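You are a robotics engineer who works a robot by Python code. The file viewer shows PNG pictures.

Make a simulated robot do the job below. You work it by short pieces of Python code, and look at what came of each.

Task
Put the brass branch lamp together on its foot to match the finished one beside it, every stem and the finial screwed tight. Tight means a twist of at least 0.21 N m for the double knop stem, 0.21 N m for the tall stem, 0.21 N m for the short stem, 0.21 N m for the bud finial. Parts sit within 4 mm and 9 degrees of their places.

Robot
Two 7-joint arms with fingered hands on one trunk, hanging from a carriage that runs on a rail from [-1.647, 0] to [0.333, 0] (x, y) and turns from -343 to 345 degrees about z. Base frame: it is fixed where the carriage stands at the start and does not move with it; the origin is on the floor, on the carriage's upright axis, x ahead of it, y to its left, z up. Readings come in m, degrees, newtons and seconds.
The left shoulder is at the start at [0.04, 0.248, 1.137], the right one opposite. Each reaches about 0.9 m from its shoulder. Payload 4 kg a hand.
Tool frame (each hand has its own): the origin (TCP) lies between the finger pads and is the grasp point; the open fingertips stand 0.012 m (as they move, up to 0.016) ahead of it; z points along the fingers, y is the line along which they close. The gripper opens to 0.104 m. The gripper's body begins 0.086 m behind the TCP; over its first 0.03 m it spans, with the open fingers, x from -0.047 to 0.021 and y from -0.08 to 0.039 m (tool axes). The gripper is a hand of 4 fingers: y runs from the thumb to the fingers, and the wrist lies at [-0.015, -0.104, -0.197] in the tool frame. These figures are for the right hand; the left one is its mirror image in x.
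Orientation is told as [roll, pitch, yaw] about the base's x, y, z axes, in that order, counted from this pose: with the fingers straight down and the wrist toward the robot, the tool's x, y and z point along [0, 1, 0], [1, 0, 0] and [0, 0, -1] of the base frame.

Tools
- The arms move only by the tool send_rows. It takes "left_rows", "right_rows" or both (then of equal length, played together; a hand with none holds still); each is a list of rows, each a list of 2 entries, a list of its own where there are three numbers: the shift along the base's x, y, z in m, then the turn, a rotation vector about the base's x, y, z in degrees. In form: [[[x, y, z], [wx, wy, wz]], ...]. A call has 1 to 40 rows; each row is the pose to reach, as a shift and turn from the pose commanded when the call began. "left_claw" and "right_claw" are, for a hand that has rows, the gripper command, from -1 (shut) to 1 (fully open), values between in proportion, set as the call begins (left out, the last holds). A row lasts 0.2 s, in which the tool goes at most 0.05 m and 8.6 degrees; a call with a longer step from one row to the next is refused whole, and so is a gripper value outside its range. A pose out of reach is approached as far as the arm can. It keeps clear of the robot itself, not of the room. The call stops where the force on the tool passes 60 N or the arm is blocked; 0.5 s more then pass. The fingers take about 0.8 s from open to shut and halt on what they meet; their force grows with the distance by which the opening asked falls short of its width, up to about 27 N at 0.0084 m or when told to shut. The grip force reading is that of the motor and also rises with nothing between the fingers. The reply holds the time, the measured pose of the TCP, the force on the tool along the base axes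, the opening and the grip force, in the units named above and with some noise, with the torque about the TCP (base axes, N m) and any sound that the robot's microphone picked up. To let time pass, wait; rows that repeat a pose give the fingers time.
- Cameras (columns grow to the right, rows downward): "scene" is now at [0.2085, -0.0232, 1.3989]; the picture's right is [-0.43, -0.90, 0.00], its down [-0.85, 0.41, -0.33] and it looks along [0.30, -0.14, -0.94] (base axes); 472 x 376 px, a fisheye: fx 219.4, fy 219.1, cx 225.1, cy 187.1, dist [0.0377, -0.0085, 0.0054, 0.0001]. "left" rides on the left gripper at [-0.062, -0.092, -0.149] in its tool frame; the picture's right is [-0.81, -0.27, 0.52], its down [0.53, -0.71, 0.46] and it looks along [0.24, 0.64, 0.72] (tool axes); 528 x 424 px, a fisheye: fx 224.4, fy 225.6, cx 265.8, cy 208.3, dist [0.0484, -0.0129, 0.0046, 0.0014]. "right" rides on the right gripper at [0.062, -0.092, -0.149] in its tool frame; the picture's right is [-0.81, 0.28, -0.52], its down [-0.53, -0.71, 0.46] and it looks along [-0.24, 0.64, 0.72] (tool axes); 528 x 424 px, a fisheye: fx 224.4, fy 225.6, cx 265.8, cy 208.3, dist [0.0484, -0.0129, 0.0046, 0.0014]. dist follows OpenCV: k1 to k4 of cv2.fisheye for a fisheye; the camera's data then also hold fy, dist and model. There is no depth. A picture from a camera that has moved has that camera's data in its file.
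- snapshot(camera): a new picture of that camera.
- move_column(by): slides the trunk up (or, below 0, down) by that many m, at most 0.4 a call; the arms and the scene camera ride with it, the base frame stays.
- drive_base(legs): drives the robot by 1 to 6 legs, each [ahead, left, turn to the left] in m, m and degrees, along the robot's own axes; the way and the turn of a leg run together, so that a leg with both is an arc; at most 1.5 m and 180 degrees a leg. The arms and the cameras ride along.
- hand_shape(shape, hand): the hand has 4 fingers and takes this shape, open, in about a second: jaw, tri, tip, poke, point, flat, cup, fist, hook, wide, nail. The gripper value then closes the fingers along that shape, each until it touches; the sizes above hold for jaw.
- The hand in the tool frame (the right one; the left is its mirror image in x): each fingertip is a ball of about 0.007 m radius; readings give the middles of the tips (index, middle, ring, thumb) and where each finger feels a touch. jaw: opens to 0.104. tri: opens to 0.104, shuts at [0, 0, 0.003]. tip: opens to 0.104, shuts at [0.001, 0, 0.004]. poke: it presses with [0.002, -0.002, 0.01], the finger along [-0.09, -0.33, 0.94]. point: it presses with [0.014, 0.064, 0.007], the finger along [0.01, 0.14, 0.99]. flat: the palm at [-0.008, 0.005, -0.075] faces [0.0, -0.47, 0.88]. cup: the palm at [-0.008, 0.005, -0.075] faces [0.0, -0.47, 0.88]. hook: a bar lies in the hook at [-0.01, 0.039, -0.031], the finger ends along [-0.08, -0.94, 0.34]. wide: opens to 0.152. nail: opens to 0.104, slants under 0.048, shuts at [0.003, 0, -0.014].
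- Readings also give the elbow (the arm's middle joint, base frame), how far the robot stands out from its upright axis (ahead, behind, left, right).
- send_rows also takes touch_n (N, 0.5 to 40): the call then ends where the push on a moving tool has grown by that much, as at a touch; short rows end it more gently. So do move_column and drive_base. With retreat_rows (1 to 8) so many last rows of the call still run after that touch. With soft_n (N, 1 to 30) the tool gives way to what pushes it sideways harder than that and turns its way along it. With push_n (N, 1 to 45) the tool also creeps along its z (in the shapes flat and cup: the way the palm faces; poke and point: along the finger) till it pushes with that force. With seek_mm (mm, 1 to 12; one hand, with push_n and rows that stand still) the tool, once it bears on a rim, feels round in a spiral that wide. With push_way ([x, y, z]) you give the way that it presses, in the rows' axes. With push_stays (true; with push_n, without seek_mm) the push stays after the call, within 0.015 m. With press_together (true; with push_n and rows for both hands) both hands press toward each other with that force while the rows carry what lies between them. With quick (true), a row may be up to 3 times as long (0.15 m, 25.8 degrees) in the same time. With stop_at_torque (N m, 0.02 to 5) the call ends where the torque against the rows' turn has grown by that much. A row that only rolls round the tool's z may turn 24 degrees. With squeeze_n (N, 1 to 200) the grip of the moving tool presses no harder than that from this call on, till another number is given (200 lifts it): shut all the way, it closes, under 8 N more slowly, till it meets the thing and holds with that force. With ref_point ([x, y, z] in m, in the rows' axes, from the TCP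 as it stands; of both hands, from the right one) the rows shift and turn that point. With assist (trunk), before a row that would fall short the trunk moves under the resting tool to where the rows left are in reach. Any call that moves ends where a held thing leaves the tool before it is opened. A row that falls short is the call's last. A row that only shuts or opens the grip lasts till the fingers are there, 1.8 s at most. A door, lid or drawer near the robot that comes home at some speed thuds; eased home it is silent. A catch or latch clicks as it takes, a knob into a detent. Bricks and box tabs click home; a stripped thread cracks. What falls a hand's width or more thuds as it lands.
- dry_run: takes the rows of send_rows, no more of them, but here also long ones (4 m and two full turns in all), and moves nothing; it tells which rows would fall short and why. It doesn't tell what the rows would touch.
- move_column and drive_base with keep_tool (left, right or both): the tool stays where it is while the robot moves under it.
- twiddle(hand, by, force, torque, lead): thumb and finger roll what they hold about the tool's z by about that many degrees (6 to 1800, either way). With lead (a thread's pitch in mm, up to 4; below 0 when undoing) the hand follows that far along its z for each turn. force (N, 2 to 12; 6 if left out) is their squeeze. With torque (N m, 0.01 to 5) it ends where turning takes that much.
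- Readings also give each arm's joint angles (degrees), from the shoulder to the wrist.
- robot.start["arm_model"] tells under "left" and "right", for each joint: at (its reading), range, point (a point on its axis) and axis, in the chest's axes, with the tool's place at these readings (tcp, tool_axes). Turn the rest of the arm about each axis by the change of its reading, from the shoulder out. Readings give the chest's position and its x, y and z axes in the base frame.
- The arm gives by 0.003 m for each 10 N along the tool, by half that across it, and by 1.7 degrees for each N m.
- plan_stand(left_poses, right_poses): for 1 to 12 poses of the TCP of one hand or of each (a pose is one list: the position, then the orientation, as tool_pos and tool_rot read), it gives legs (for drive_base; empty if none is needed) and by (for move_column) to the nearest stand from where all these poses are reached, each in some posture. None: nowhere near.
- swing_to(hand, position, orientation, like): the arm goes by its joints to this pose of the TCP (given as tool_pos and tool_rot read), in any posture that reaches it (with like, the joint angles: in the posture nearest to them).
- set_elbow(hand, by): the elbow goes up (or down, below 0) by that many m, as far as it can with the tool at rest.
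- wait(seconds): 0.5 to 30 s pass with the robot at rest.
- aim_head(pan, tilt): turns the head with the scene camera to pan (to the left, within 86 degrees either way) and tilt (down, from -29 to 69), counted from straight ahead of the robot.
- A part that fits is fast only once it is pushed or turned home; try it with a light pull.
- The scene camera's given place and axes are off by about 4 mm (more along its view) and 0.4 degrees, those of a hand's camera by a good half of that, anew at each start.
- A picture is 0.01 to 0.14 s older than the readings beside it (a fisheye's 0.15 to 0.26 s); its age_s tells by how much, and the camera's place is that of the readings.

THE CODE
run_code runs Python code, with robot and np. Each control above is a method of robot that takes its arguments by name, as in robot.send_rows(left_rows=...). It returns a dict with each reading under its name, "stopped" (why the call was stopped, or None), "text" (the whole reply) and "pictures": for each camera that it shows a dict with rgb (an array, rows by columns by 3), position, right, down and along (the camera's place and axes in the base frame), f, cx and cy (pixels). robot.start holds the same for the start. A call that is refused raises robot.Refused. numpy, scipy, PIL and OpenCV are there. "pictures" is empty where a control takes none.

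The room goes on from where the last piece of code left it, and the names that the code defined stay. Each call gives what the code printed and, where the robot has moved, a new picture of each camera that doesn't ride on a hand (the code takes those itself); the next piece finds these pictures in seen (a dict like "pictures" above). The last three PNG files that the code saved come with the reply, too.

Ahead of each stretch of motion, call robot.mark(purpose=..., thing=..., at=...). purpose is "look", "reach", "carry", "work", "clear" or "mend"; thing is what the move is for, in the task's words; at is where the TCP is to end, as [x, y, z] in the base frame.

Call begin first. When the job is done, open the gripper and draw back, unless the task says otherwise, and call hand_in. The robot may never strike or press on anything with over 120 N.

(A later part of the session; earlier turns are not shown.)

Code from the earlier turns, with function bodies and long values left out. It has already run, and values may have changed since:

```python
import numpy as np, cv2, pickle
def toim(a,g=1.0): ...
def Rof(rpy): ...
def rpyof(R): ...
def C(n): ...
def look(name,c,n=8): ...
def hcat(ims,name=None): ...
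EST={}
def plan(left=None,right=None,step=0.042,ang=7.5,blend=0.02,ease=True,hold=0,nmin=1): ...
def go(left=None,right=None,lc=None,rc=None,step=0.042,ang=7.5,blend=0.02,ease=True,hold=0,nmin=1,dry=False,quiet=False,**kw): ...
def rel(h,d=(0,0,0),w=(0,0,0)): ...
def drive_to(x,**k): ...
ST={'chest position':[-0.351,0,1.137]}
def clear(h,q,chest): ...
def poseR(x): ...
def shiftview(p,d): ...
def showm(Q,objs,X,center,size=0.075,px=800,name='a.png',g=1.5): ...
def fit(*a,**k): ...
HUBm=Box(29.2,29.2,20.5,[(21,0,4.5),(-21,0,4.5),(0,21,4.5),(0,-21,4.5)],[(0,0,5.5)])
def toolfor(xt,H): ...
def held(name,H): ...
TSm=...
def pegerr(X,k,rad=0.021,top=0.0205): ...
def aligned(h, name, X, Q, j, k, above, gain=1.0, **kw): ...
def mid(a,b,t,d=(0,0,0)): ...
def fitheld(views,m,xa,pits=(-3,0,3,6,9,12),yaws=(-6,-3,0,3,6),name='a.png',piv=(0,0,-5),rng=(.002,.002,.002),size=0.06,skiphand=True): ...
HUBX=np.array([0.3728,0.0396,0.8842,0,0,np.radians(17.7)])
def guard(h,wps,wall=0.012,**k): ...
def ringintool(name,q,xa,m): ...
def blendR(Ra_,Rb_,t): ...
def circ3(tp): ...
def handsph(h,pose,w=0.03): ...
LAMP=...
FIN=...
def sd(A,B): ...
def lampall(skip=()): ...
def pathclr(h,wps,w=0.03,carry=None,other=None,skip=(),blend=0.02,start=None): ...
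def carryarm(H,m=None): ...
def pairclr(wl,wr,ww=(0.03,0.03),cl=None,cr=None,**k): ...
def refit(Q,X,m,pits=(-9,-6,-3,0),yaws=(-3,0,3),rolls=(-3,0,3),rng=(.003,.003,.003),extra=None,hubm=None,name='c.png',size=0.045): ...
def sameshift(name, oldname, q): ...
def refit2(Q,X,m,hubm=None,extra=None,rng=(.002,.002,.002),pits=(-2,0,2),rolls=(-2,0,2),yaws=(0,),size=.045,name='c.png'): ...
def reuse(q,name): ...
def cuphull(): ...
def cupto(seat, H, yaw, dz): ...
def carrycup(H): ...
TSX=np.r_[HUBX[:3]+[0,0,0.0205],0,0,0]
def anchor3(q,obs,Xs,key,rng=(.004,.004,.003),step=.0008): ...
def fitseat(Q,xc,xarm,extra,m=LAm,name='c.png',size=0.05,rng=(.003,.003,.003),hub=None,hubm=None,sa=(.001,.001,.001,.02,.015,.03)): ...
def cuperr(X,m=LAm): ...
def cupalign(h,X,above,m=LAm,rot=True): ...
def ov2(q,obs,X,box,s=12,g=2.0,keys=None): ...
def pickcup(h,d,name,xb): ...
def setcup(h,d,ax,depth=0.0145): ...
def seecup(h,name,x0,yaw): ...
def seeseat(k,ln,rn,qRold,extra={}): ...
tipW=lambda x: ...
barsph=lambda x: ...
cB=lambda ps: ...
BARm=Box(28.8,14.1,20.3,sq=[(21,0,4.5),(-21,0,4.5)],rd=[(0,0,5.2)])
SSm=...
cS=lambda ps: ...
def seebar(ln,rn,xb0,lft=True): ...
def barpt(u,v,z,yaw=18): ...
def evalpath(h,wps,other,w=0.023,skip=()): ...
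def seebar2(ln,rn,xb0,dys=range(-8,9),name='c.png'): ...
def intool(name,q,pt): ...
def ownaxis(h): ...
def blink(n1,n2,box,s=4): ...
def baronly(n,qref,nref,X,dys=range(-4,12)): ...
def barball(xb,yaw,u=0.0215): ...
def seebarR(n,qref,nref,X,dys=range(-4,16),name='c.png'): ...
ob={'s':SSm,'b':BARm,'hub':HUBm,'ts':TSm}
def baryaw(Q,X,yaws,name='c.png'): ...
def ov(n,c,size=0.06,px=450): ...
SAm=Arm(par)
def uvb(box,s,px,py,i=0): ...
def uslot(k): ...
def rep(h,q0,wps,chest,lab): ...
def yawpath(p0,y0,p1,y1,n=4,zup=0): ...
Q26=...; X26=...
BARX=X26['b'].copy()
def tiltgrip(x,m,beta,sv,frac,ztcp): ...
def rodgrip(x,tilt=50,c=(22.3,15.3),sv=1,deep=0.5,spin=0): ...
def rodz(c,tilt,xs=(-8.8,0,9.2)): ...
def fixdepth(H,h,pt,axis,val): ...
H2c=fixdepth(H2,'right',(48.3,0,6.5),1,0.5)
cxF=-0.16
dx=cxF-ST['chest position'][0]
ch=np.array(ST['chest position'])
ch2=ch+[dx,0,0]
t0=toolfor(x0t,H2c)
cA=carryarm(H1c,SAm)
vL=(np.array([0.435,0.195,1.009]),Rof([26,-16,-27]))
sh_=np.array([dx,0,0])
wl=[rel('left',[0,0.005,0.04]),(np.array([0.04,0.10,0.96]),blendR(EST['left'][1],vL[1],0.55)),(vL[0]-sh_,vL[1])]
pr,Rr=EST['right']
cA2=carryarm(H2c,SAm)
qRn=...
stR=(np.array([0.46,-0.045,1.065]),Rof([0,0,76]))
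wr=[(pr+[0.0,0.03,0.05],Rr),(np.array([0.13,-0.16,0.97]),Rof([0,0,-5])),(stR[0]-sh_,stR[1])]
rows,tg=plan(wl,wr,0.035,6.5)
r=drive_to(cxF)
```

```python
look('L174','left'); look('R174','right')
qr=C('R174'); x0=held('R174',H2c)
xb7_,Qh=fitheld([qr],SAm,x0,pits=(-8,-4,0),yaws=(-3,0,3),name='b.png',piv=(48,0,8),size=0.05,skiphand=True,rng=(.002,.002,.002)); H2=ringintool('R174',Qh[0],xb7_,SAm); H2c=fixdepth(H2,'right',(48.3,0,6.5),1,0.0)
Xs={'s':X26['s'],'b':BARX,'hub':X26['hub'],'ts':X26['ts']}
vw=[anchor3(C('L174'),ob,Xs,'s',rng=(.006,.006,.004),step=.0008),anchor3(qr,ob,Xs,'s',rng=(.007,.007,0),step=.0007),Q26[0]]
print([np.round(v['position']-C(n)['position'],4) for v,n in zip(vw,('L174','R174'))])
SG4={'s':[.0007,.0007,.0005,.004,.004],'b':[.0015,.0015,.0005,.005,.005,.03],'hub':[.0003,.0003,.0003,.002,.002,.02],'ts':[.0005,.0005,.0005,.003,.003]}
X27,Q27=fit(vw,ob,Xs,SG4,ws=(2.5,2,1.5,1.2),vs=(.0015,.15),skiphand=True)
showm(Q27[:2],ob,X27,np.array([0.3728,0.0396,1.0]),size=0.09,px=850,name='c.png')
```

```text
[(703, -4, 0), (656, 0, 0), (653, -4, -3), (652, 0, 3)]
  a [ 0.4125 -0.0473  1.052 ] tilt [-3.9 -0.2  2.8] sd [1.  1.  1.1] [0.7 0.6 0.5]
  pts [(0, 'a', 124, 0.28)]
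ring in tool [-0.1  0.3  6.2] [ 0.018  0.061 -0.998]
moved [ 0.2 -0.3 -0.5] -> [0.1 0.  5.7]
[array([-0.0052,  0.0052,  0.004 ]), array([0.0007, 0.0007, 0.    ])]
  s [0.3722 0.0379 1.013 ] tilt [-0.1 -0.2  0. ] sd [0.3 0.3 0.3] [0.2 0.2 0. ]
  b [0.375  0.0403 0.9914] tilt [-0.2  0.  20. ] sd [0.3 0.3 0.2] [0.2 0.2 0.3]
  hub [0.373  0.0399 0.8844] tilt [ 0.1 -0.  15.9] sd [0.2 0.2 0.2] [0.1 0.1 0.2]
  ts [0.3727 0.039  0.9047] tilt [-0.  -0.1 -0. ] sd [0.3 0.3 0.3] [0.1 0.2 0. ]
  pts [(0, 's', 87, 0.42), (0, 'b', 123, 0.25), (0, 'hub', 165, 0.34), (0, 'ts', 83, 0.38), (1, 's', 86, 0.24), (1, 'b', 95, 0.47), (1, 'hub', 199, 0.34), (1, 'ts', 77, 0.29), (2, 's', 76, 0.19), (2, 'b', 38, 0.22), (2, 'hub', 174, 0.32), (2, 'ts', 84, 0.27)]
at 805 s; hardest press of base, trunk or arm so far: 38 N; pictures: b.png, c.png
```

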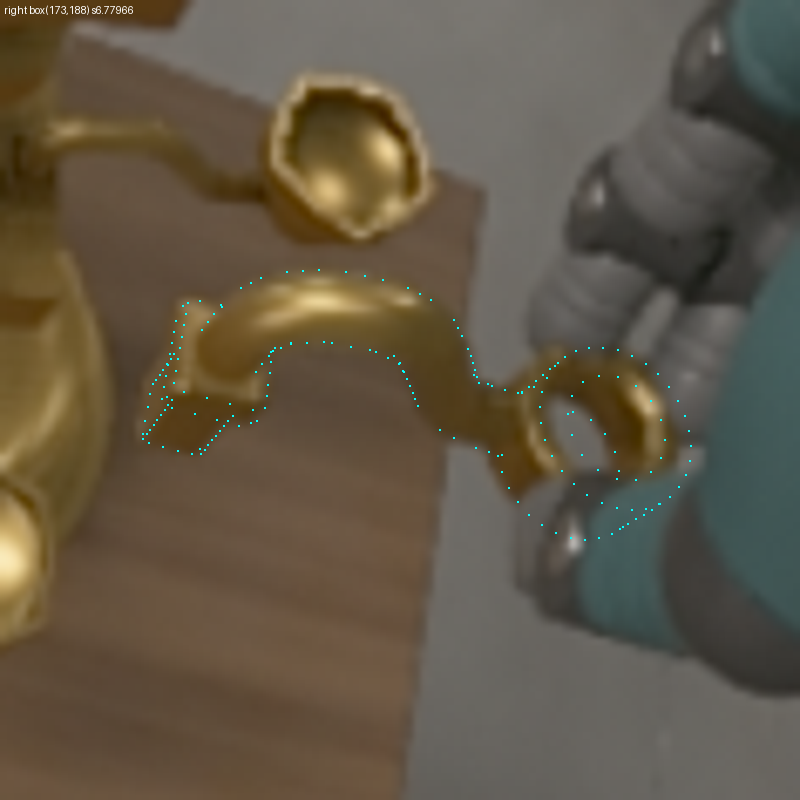

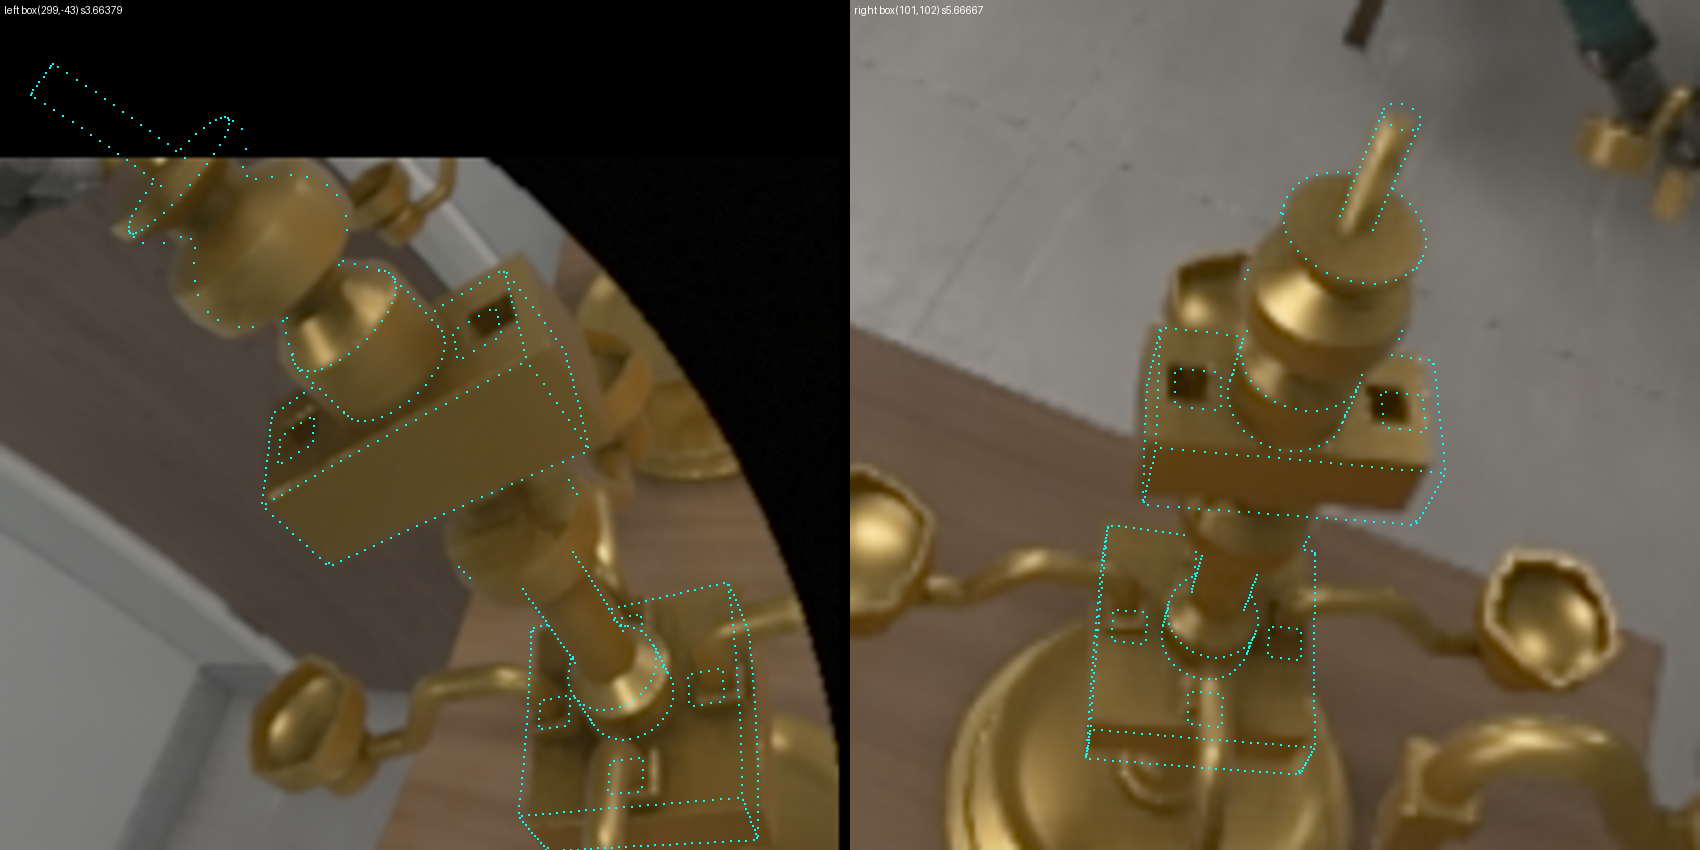

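```python
import inspect
c=np.array([0.385,0.043,1.02])
print(BARX, HUBX, TSX)
print(BARm.par if hasattr(BARm,'par') else None, SAm.par)
print({k:(np.round(EST[k][0],4),np.round(rpyof(EST[k][1]),1)) for k in EST})
hcat([ov('L174',c,0.07,850),ov('R174',c,0.07,850)],'b.png')
hcat([toim(C('L174')['rgb'],1.3).resize((950,763)),toim(C('R174')['rgb'],1.3).resize((950,763))],'c.png')
```

```text
[ 0.3751  0.0401  0.9916 -0.0006 -0.0018  0.3426] [0.3728 0.0396 0.8842 0.     0.     0.3089] [0.3728 0.0396 0.9047 0.     0.     0.    ]
None {'a': 3.85, 'L': 17.6, 'hu': 5.6, 'hv': 6.0, 't': 3.8, 'r': np.float64(3.935959119902005), 'np': 8, 'uc': np.float64(48.277025603948225), 'ro': 10.9, 'ri': 7.0, 'z0': np.float64(0.7783934176880221), 'z1': np.float64(12.24351706248498), 'ns': [4, 3, 3, 3, 3, 3, 6, 2, 3], 'u0': 0, 'w0': 13, 'u1': np.float64(1.8081747675704847), 'w1': np.float64(17.847533591801856), 'u2': np.float64(6.24535352015571), 'w2': np.float64(21.401322058880574), 'u3': 12.5, 'w3': np.float64(22.590622079510283), 'u4': np.float64(17.517338774174277), 'w4': np.float64(21.08014358661858), 'u5': np.float64(21.074717191934326), 'w5': 17, 'u6': np.float64(26.99934575212712), 'w6': 8.5, 'u7': 32, 'w7': np.float64(5.974465045142631)}
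{'left': (array([0.4363, 0.1941, 1.0097]), array([ 26. , -16. , -27.1])), 'right': (array([ 0.4601, -0.0441,  1.0658]), array([ 0. ,  0.3, 75.9]))}
at 805 s; hardest press of base, trunk or arm so far: 38 N; pictures: b.png, c.png
```

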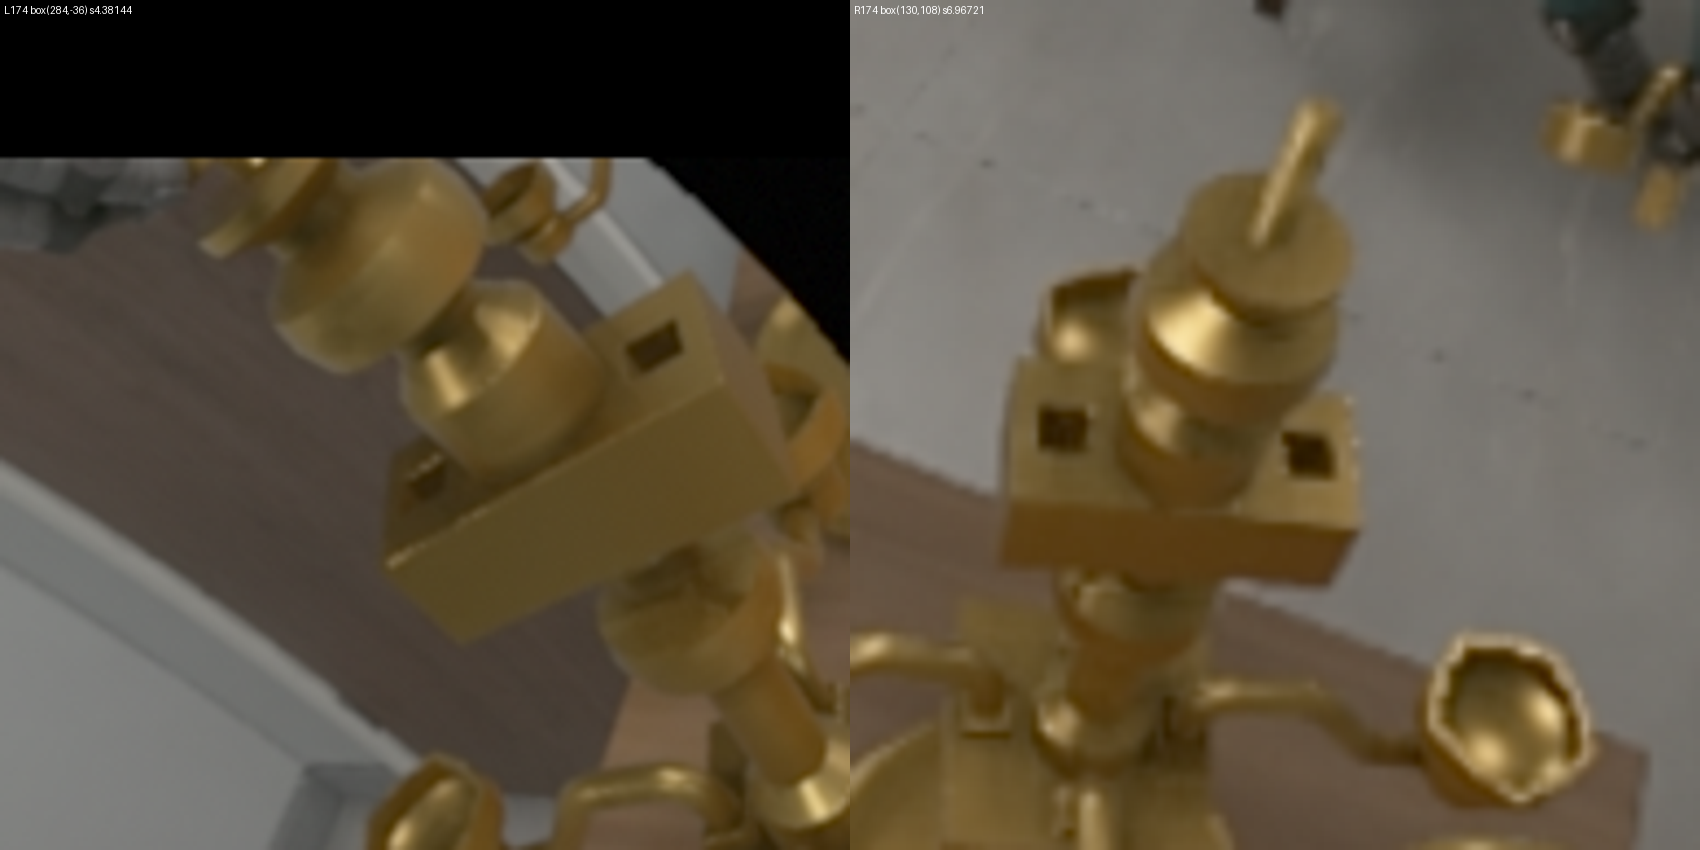

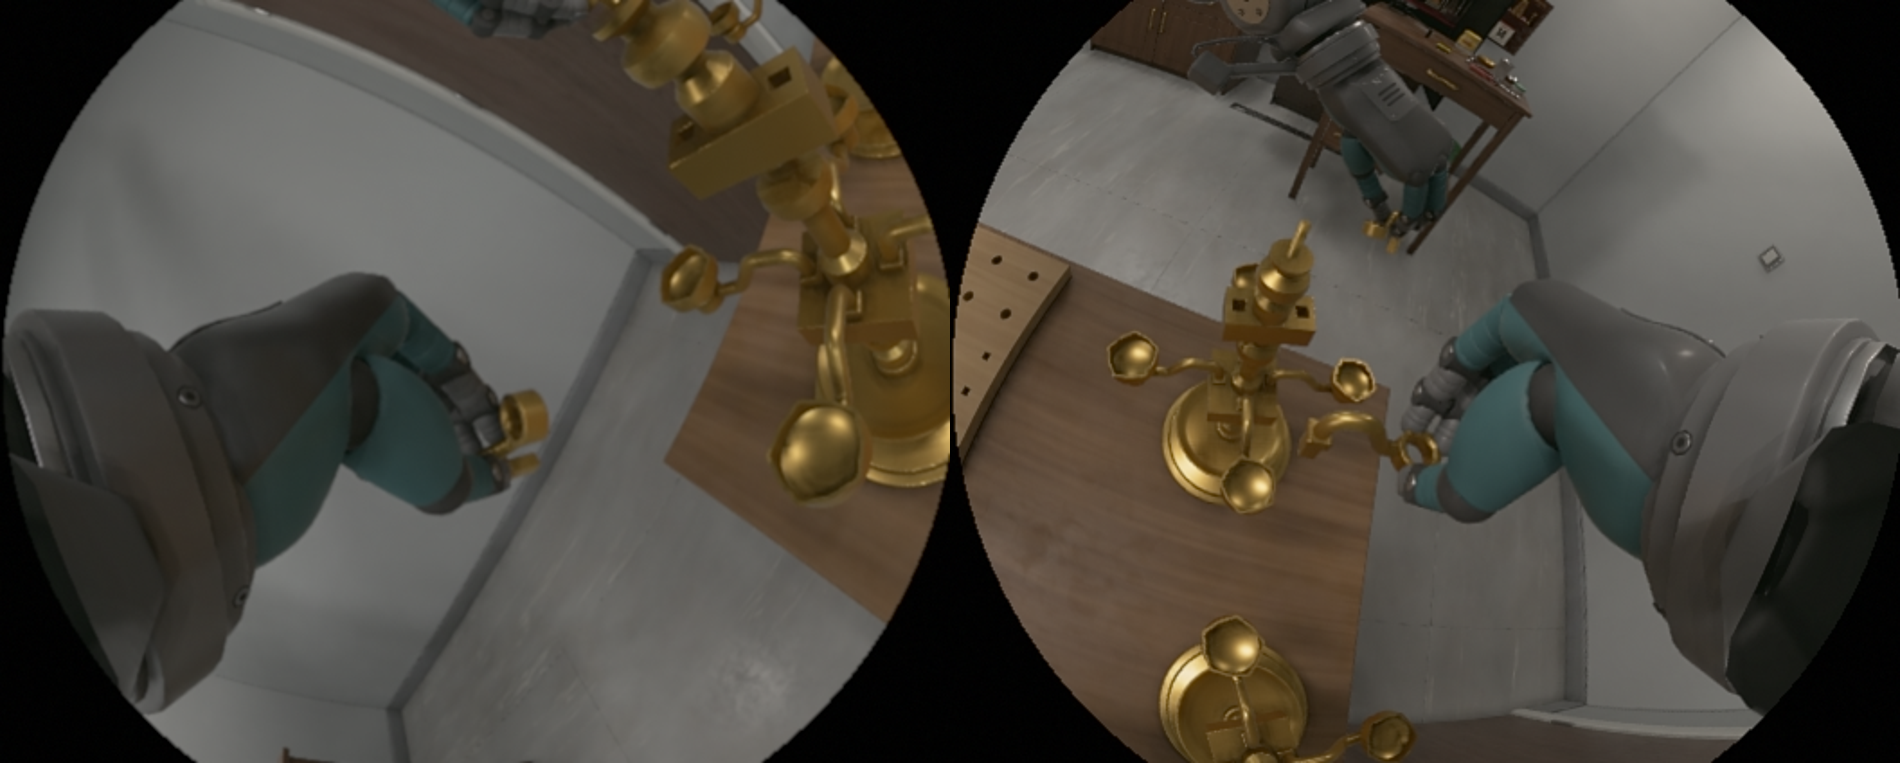

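```python
ob={'s':SSm,'b':BARm,'hub':HUBm,'ts':TSm}
Xs={'s':np.array([0.3728,0.039,1.0123,0,0,0]),'b':np.array([0.3728,0.039,0.9918,0,0,np.radians(19.6)]),'hub':np.array([0.373,0.0399,0.8844,0,0,np.radians(16.6)]),'ts':np.array([0.3728,0.0394,0.9047,0,0,0])}
vw=[]
for n,rg in (('L174',(.008,.008,.005)),('R174',(.005,.005,.004))):
    q=anchor3(C(n),ob,Xs,'b',rng=rg,step=.001); q=anchor3(q,ob,Xs,'b',rng=(.001,.001,.001),step=.0004); print(n,np.round((q['position']-C(n)['position'])*1e3,1)); vw.append(q)
showm(vw,ob,Xs,np.array([0.3728,0.0396,1.0]),size=0.085,px=900,name='b.png')
```

```text
L174 [ 0.2 -0.2 -0.6]
R174 [ 1.4 -5.6  5. ]
at 805 s; hardest press of base, trunk or arm so far: 38 N; pictures: b.png
```

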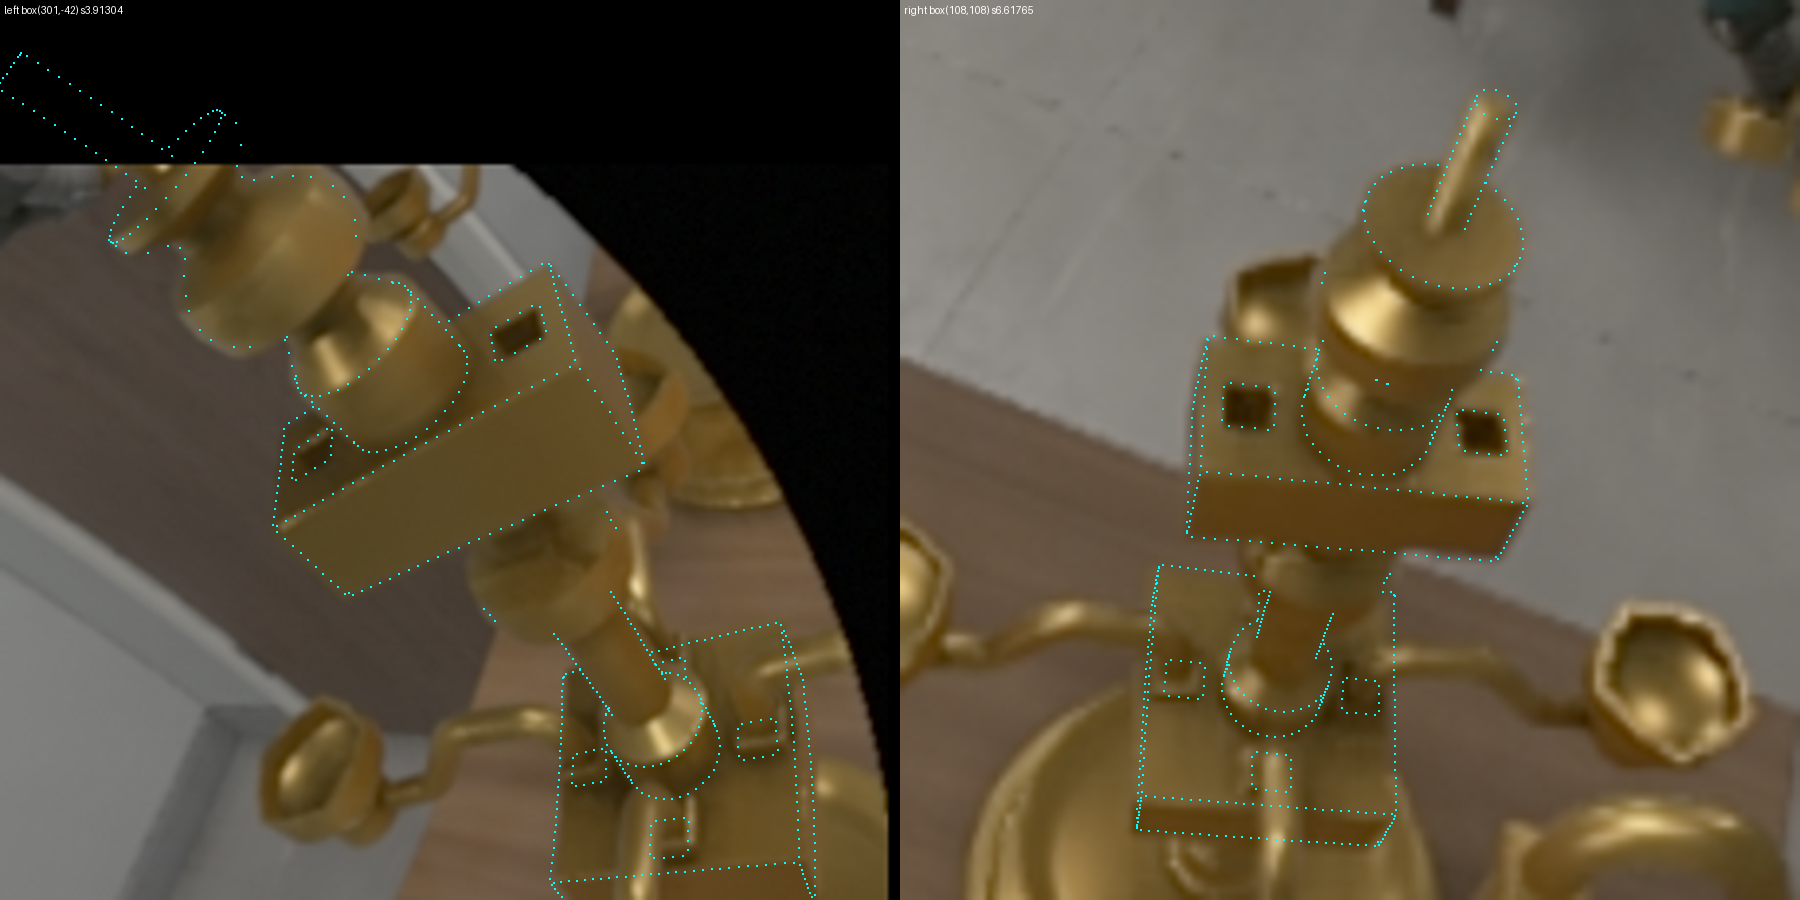

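```python
qR=vw[1]; d=qR['position']-C('R174')['position']; u=Xs['b'][:3]+[0,0,.015]-qR['position']; u/=np.linalg.norm(u); dp=d-u*(d@u); print('perp shift',np.round(dp*1e3,1),'along',d@u)
qR=shiftview(C('R174'),np.r_[dp,0,0,0])
X28,Q28=fit([vw[0],qR],ob,Xs,{'s':[.0005,.0005,.0005,.005,.005],'b':[.0007,.0007,.0005,.005,.005,.03],'hub':[.0007,.0007,.0005,.002,.002,.02],'ts':[.0007,.0007,.0005,.003,.003]},ws=(2,1.5,1.2),vs=(.001,.15))
for q,n in zip(Q28,('L174','R174')): print(n,np.round((q['position']-C(n)['position'])*1e3,1))
showm(Q28,ob,X28,np.array([0.3728,0.0396,1.015]),size=0.055,px=900,name='b.png')
```

```text
perp shift [ 1.3 -1.1 -0.9] along -0.007400199539692066
  s [0.373  0.039  1.0117] tilt [ 0.  -0.2  0. ] sd [0.3 0.3 0.3] [0.2 0.2 0. ]
  b [0.3727 0.0395 0.9917] tilt [ 0.3 -0.  20.1] sd [0.3 0.3 0.3] [0.2 0.2 0.3]
  hub [0.372  0.0397 0.8845] tilt [-0.   0.  16.9] sd [0.3 0.3 0.3] [0.1 0.1 0.2]
  ts [0.3733 0.0395 0.9048] tilt [-0. -0. -0.] sd [0.3 0.4 0.4] [0.2 0.2 0. ]
  pts [(0, 's', 72, 0.37), (0, 'b', 144, 0.33), (0, 'hub', 208, 0.38), (0, 'ts', 74, 0.3), (1, 's', 126, 0.3), (1, 'b', 155, 0.28), (1, 'hub', 212, 0.33), (1, 'ts', 83, 0.33)]
L174 [ 0.7 -0.3 -1. ]
R174 [ 1.2 -1.9  1.2]
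at 805 s; hardest press of base, trunk or arm so far: 38 N; pictures: b.png
```

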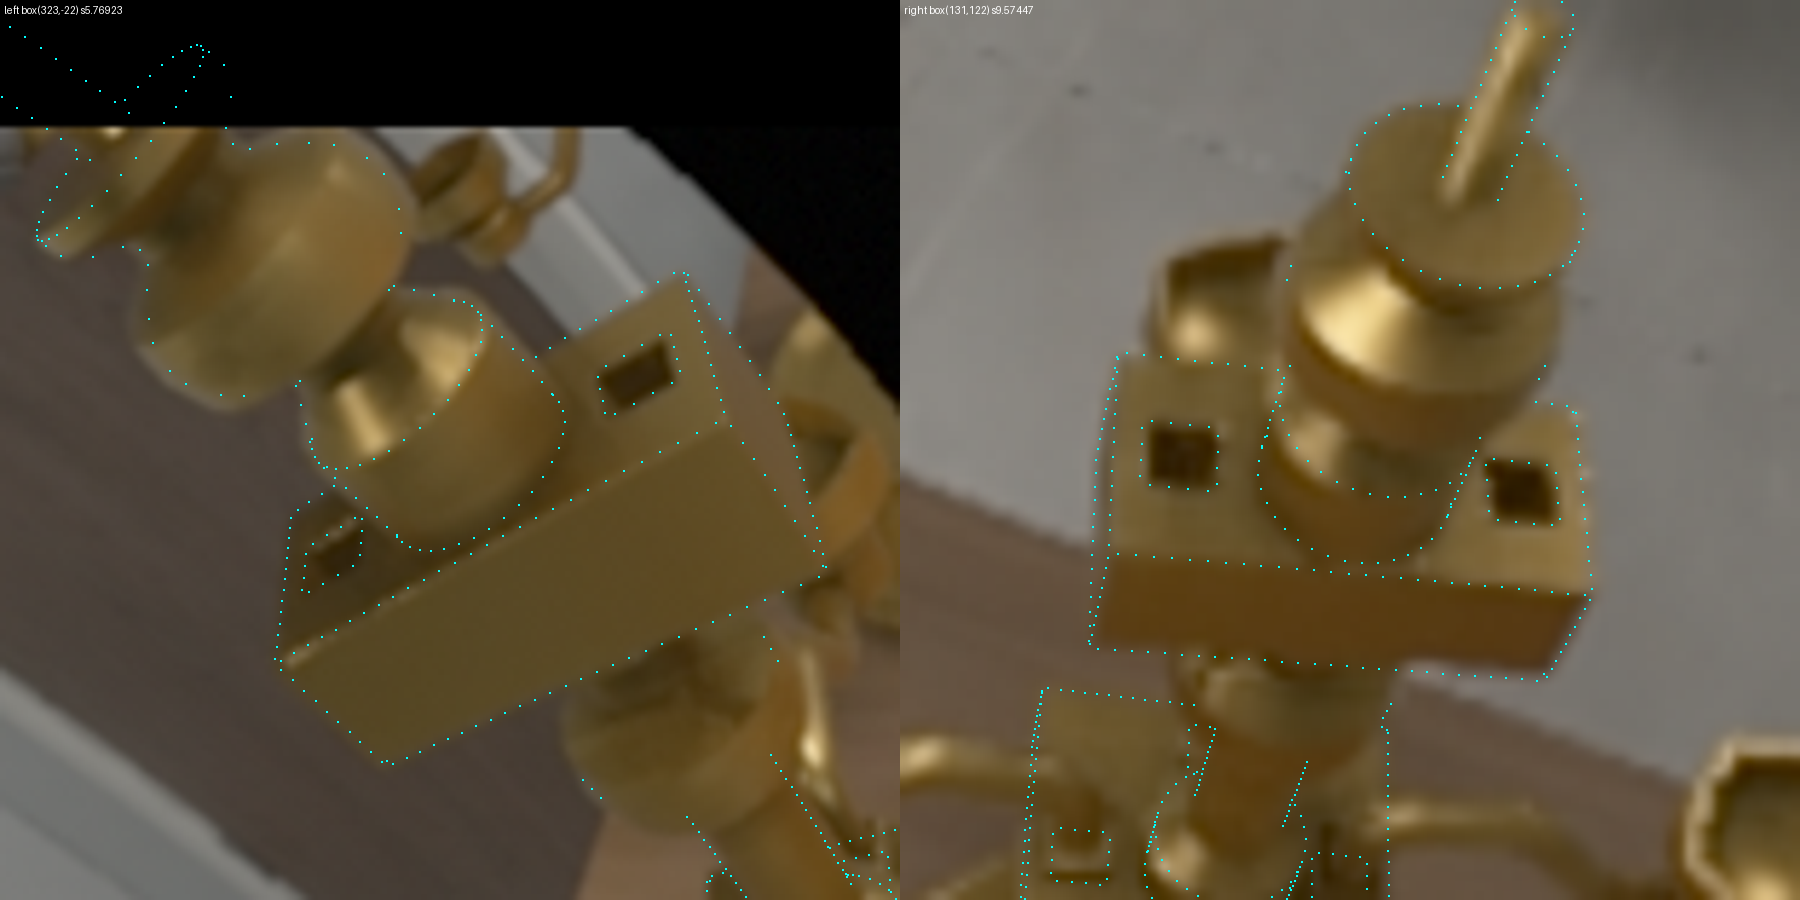

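```python
BARX=X28['b'].copy(); BARX[3:5]=0; SSX=X28['s'].copy(); HUBX=X28['hub'].copy(); TSX=X28['ts'].copy()
s0=uslot(0); uo=np.array([np.cos(s0[5]),np.sin(s0[5]),0])
x=s0.copy(); x[:3]+=uo*0.008+[0,0,0.0176+0.009]
t0=toolfor(x,H2c); print(np.round(t0[0],4),np.round(rpyof(t0[1]),1))
wR=[(t0[0]+[0.005,-0.03,0.012],blendR(EST['right'][1],t0[1],0.8)),t0]
guard('right',wR)
print(LAMP.keys() if hasattr(LAMP,'keys') else type(LAMP))
cA2=carryarm(H2c,SAm)
pathclr('right',wR,w=0.02,carry=cA2,other=handsph('left',EST['left'],0.01))
xh=held('R174',H2c); showm([C('R174')],{'a':SAm},{'a':xh},xh[:3]+poseR(xh)@[.025,0,0],size=.045,px=900,name='b.png')
print(ST['right_opening'] if 'right_opening' in ST else ST.keys())
```

```text
[0.4455 0.0657 1.0508] [ 1.  -3.5 93.3]
right clr [0.059 0.371 0.072] q [ 57.  -3. -50.  38.  78. -69. -72.] elb [ 0.162 -0.21   1.3  ] margin j2 20 min|j6| 67
dict_keys(['ts', 'a1', 'a3', 'hub', 'low', 'a0', 'a2', 'c0', 'c1', 'c3', 'c2', 'bar', 'ss'])
right hand-lamp/fin/zmin[/load-lamp/zmin][/other] [0.049 0.101 1.04  0.005 1.019 0.029] at [0.95 0.   0.95 0.88 0.95 0.95]
dict_keys(['stopped', 'text', 'clock', 'left_tool_pos', 'left_tool_rot', 'left_force', 'left_torque', 'left_width', 'left_finger_force', 'left_shape', 'left_fingertips', 'left_touch', 'left_joint angles', 'left_elbow', 'right_tool_pos', 'right_tool_rot', 'right_force', 'right_torque', 'right_width', 'right_finger_force', 'right_shape', 'right_fingertips', 'right_touch', 'right_joint angles', 'right_elbow', 'trunk travel left (down, up)', 'robot x, y, heading', 'stands out', 'chest position', 'chest axes', 'head pan, tilt', 'hardest press of base, trunk or arm so far', 'stops so far', 'pictures'])
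at 805 s; hardest press of base, trunk or arm so far: 38 N; pictures: b.png
```

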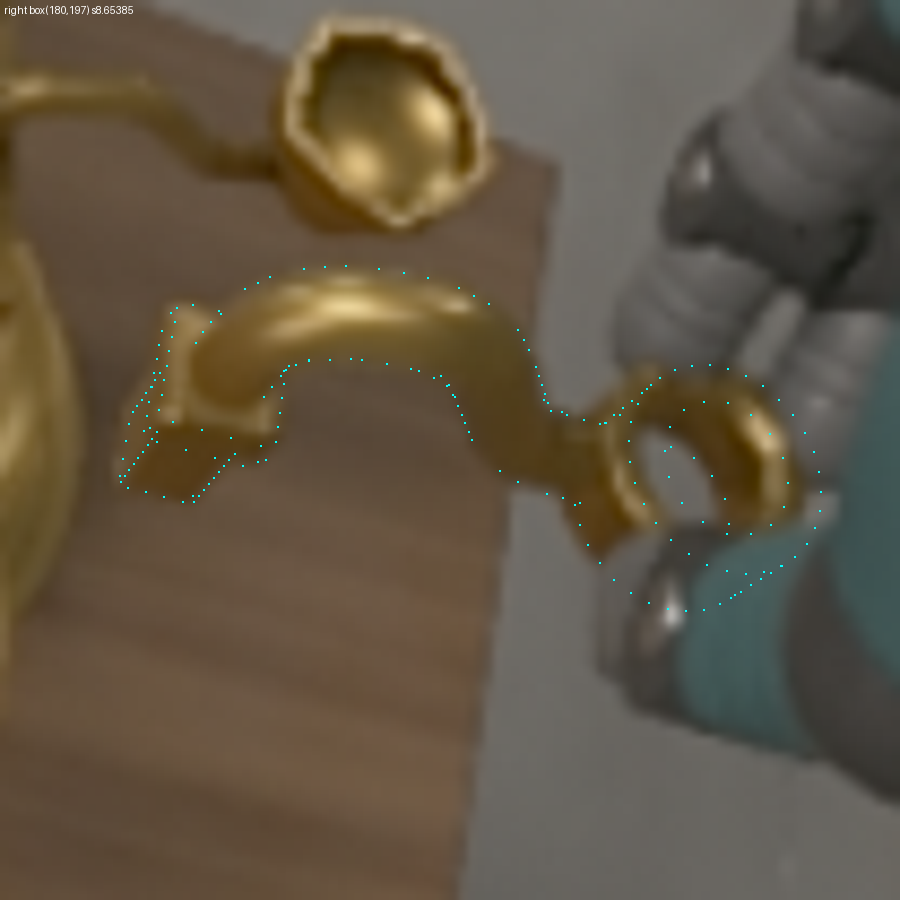

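```python
robot.mark(purpose='carry',thing='short arm to the far socket of the bar hub',at=[float(v) for v in toolfor(s0+[0,0,0,0,0,0],H2c)[0]])
r=go(right=wR,step=0.03,ang=6,hold=1)
look('L175','left'); look('R175','right')
c=s0[:3]+uo*0.015+[0,0,.015]
hcat([ov('L175',c,0.055,900),ov('R175',c,0.055,900)],'b.png')
```

```text
t 807.1 stopped: None chest [-0.157, -0.0008, 1.4641]
  right [0.4464, 0.0662, 1.0495] [0.9, -3.5, 93.4] F [-0.4, 0.1, -1.2] T [0.01, -0.02, 0.02] w 0.0143 g 9.5 tri q [57.0, -3.0, -51.7, 36.5, 79.2, -68.2, -72.5] elb [0.1638, -0.2091, 1.303]
  > right_touch: [[0.0079, 0.0081, 0.0042], [-0.0045, 0.0069, 0.003], -, [0.0019, -0.0114, 0.0024]]
  > right joints allow a turn about the tool's z of: [150.0, -10.0]
at 807 s; hardest press of base, trunk or arm so far: 38 N; pictures: scene, b.png
```

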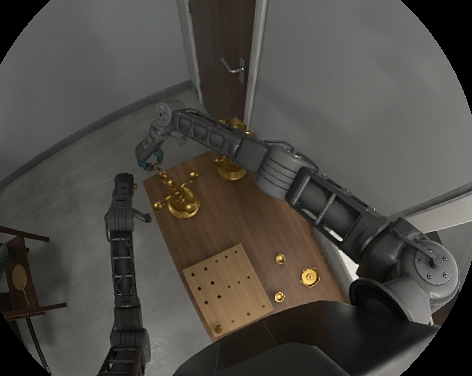

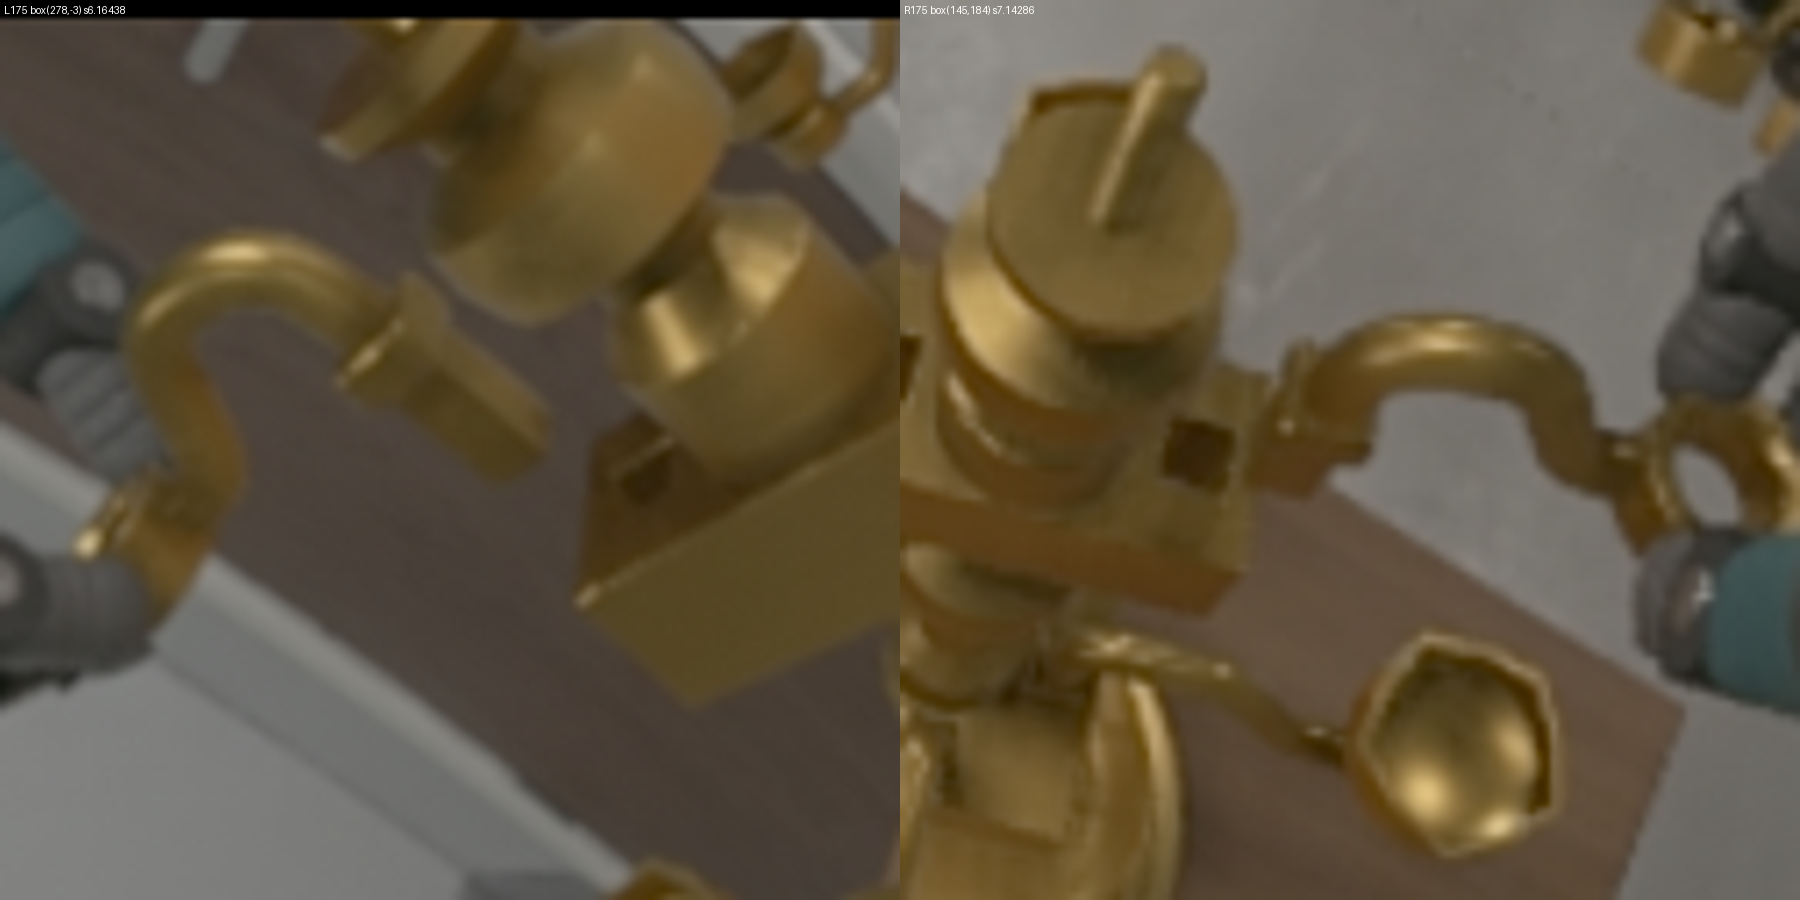

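```python
def perpanchor(name,obs,Xs,key,pt,rng=(.004,.004,.004)):
    q=anchor3(C(name),obs,Xs,key,rng=rng,step=.001); q=anchor3(q,obs,Xs,key,rng=(.0008,.0008,.0008),step=.0004)
    d=q['position']-C(name)['position']; u=pt-q['position']; u/=np.linalg.norm(u); dp=d-u*(d@u); print(name,'perp shift',np.round(dp*1e3,1),'along %.1f'%(d@u*1e3))
    return shiftview(C(name),np.r_[dp,0,0,0])
obb={'hub':BARm,'s':SSm}; Xb={'hub':BARX,'s':SSX}
qL=reuse(Q28[0],'L175'); qR=perpanchor('R175',obb,Xb,'hub',s0[:3])
xa=held('R175',H2c); xa[:3]+=qR['position']-C('R175')['position']
X={'a':xa,'hub':BARX,'s':SSX}
X29,Q29=refit([qL,qR],X,SAm,pits=(-4,-2,0,2,4),yaws=(-3,0,3),rolls=(-4,0,4),hubm=BARm,extra={'s':SSm},size=.045)
KW=dict(top=0.0203)
pegerr(X29,0,**KW); print(np.round(X29['a'][:3]-xa[:3],4))
```

```text
R175 perp shift [ 2.4 -1.1 -0.6] along -4.4
[(1132, 4, 4, 3), (1118, 0, 2, 3), (1110, 4, 4, 0), (1096, 0, 4, 3), (1093, 4, 2, 3)]
  a [0.4012 0.0473 1.0379] tilt [ 0.1  2.9 23. ] sd [0.6 0.6 0.6] [0.4 0.3 0.3]
  hub [0.3724 0.0402 0.9912] tilt [ 0.2  0.  20.3] sd [0.6 0.6 0.6] [0.2 0.2 0.2]
  s [0.373  0.039  1.0117] tilt [ 0.  -0.2  0. ] sd [1. 1. 1.] [0. 0. 0.]
  pts [(0, 'a', 138, 0.34), (0, 'hub', 146, 0.28), (1, 'a', 165, 0.28), (1, 'hub', 144, 0.27)]
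tip off (u,v,w) mm [ 7.7 -3.   8.4] rot [1.2 2.6 2.7]
[-0.0013 -0.0006  0.0013]
at 807 s; hardest press of base, trunk or arm so far: 38 N; pictures: c.png
```

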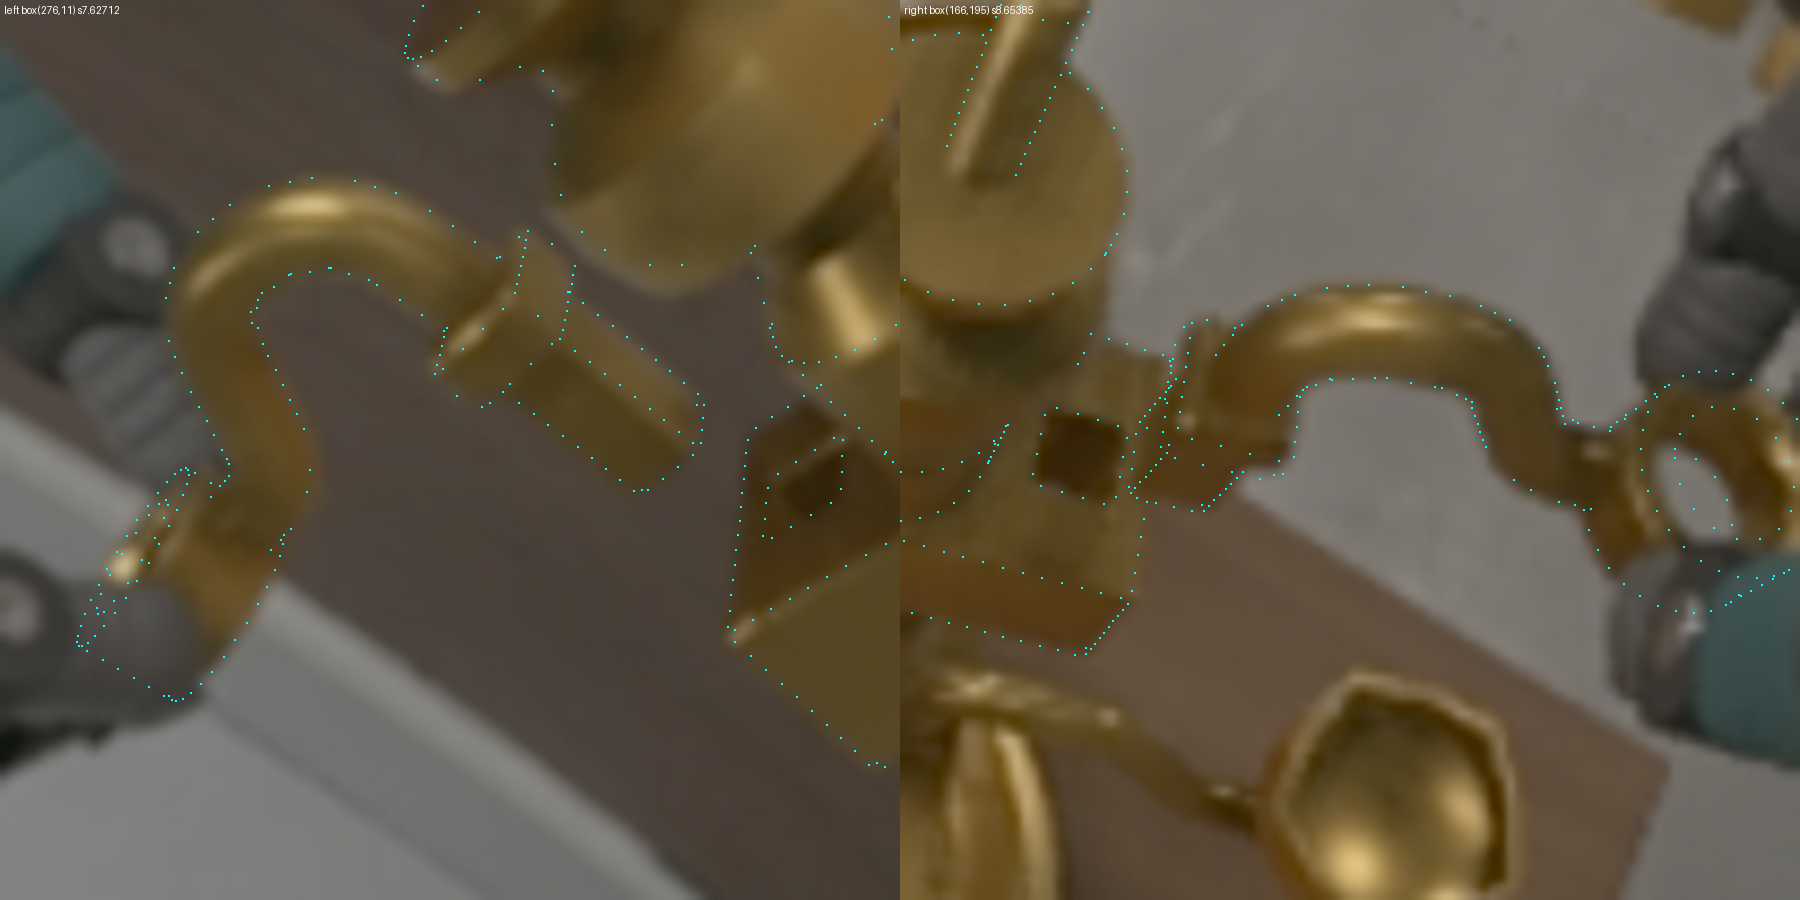

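```python
t1,xe=aligned('right','R175',X29,Q29,1,0,0.0025,**KW)
print(np.round(t1[0]-EST['right'][0],4),np.round(rpyof(t1[1]),1))
m=mid(EST['right'],t1,0.5) if False else None
wm=(EST['right'][0]*0.5+t1[0]*0.5+[0,0,-0.0015],blendR(EST['right'][1],t1[1],0.5))
r=go(right=[wm,t1],step=0.005,ang=2,hold=1,blend=0.002,touch_n=3)
look('L176','left'); look('R176','right')
qL=reuse(Q29[0],'L176'); qR=sameshift('R176','R175',Q29[1])
X=dict(X29); X['a']=xe
X30,Q30=refit2([qL,qR],X,SAm,hubm=BARm,extra={'s':SSm},size=.035)
pegerr(X30,0,**KW);
```

```text
tip off (u,v,w) mm [ 7.7 -3.   8.4] rot [1.2 2.6 2.7]
[-0.0091 -0.002  -0.0036] [-1.9 -3.2 90.8]
t 808.6 stopped: None chest [-0.1572, -0.0008, 1.464]
  right [0.4366, 0.0649, 1.0453] [-1.8, -3.1, 90.7] F [-0.5, 0.4, -1.1] T [0.01, 0.02, -0.04] w 0.0135 g 10.2 tri q [52.3, 2.4, -53.3, 49.6, 75.3, -64.6, -64.6] elb [0.1508, -0.2388, 1.2785]
  > right_touch: [[0.0075, 0.0088, 0.004], [-0.0053, 0.0071, 0.004], -, [0.0026, -0.011, 0.0034]]
  > right joints allow a turn about the tool's z of: [140.0, -20.0]
[(1001, 2, 0, 0), (997, 0, 0, 0), (991, 0, -2, 0), (979, -2, 0, 0), (970, -2, -2, 0)]
  a [0.3917 0.049  1.0331] tilt [ 2.1  1.4 20. ] sd [0.4 0.4 0.4] [0.4 0.3 0.3]
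  hub [0.3722 0.04   0.9912] tilt [ 0.4  0.1 20.2] sd [0.3 0.4 0.4] [0.2 0.2 0.3]
  s [0.373  0.039  1.0117] tilt [ 0.  -0.2  0. ] sd [1. 1. 1.] [0. 0. 0.]
  pts [(0, 'a', 123, 0.28), (0, 'hub', 127, 0.21), (1, 'a', 126, 0.26), (1, 'hub', 117, 0.24)]
tip off (u,v,w) mm [0.2 2.4 3.6] rot [ 2.5  0.6 -0.2]
at 809 s; hardest press of base, trunk or arm so far: 38 N; pictures: scene, c.png
```

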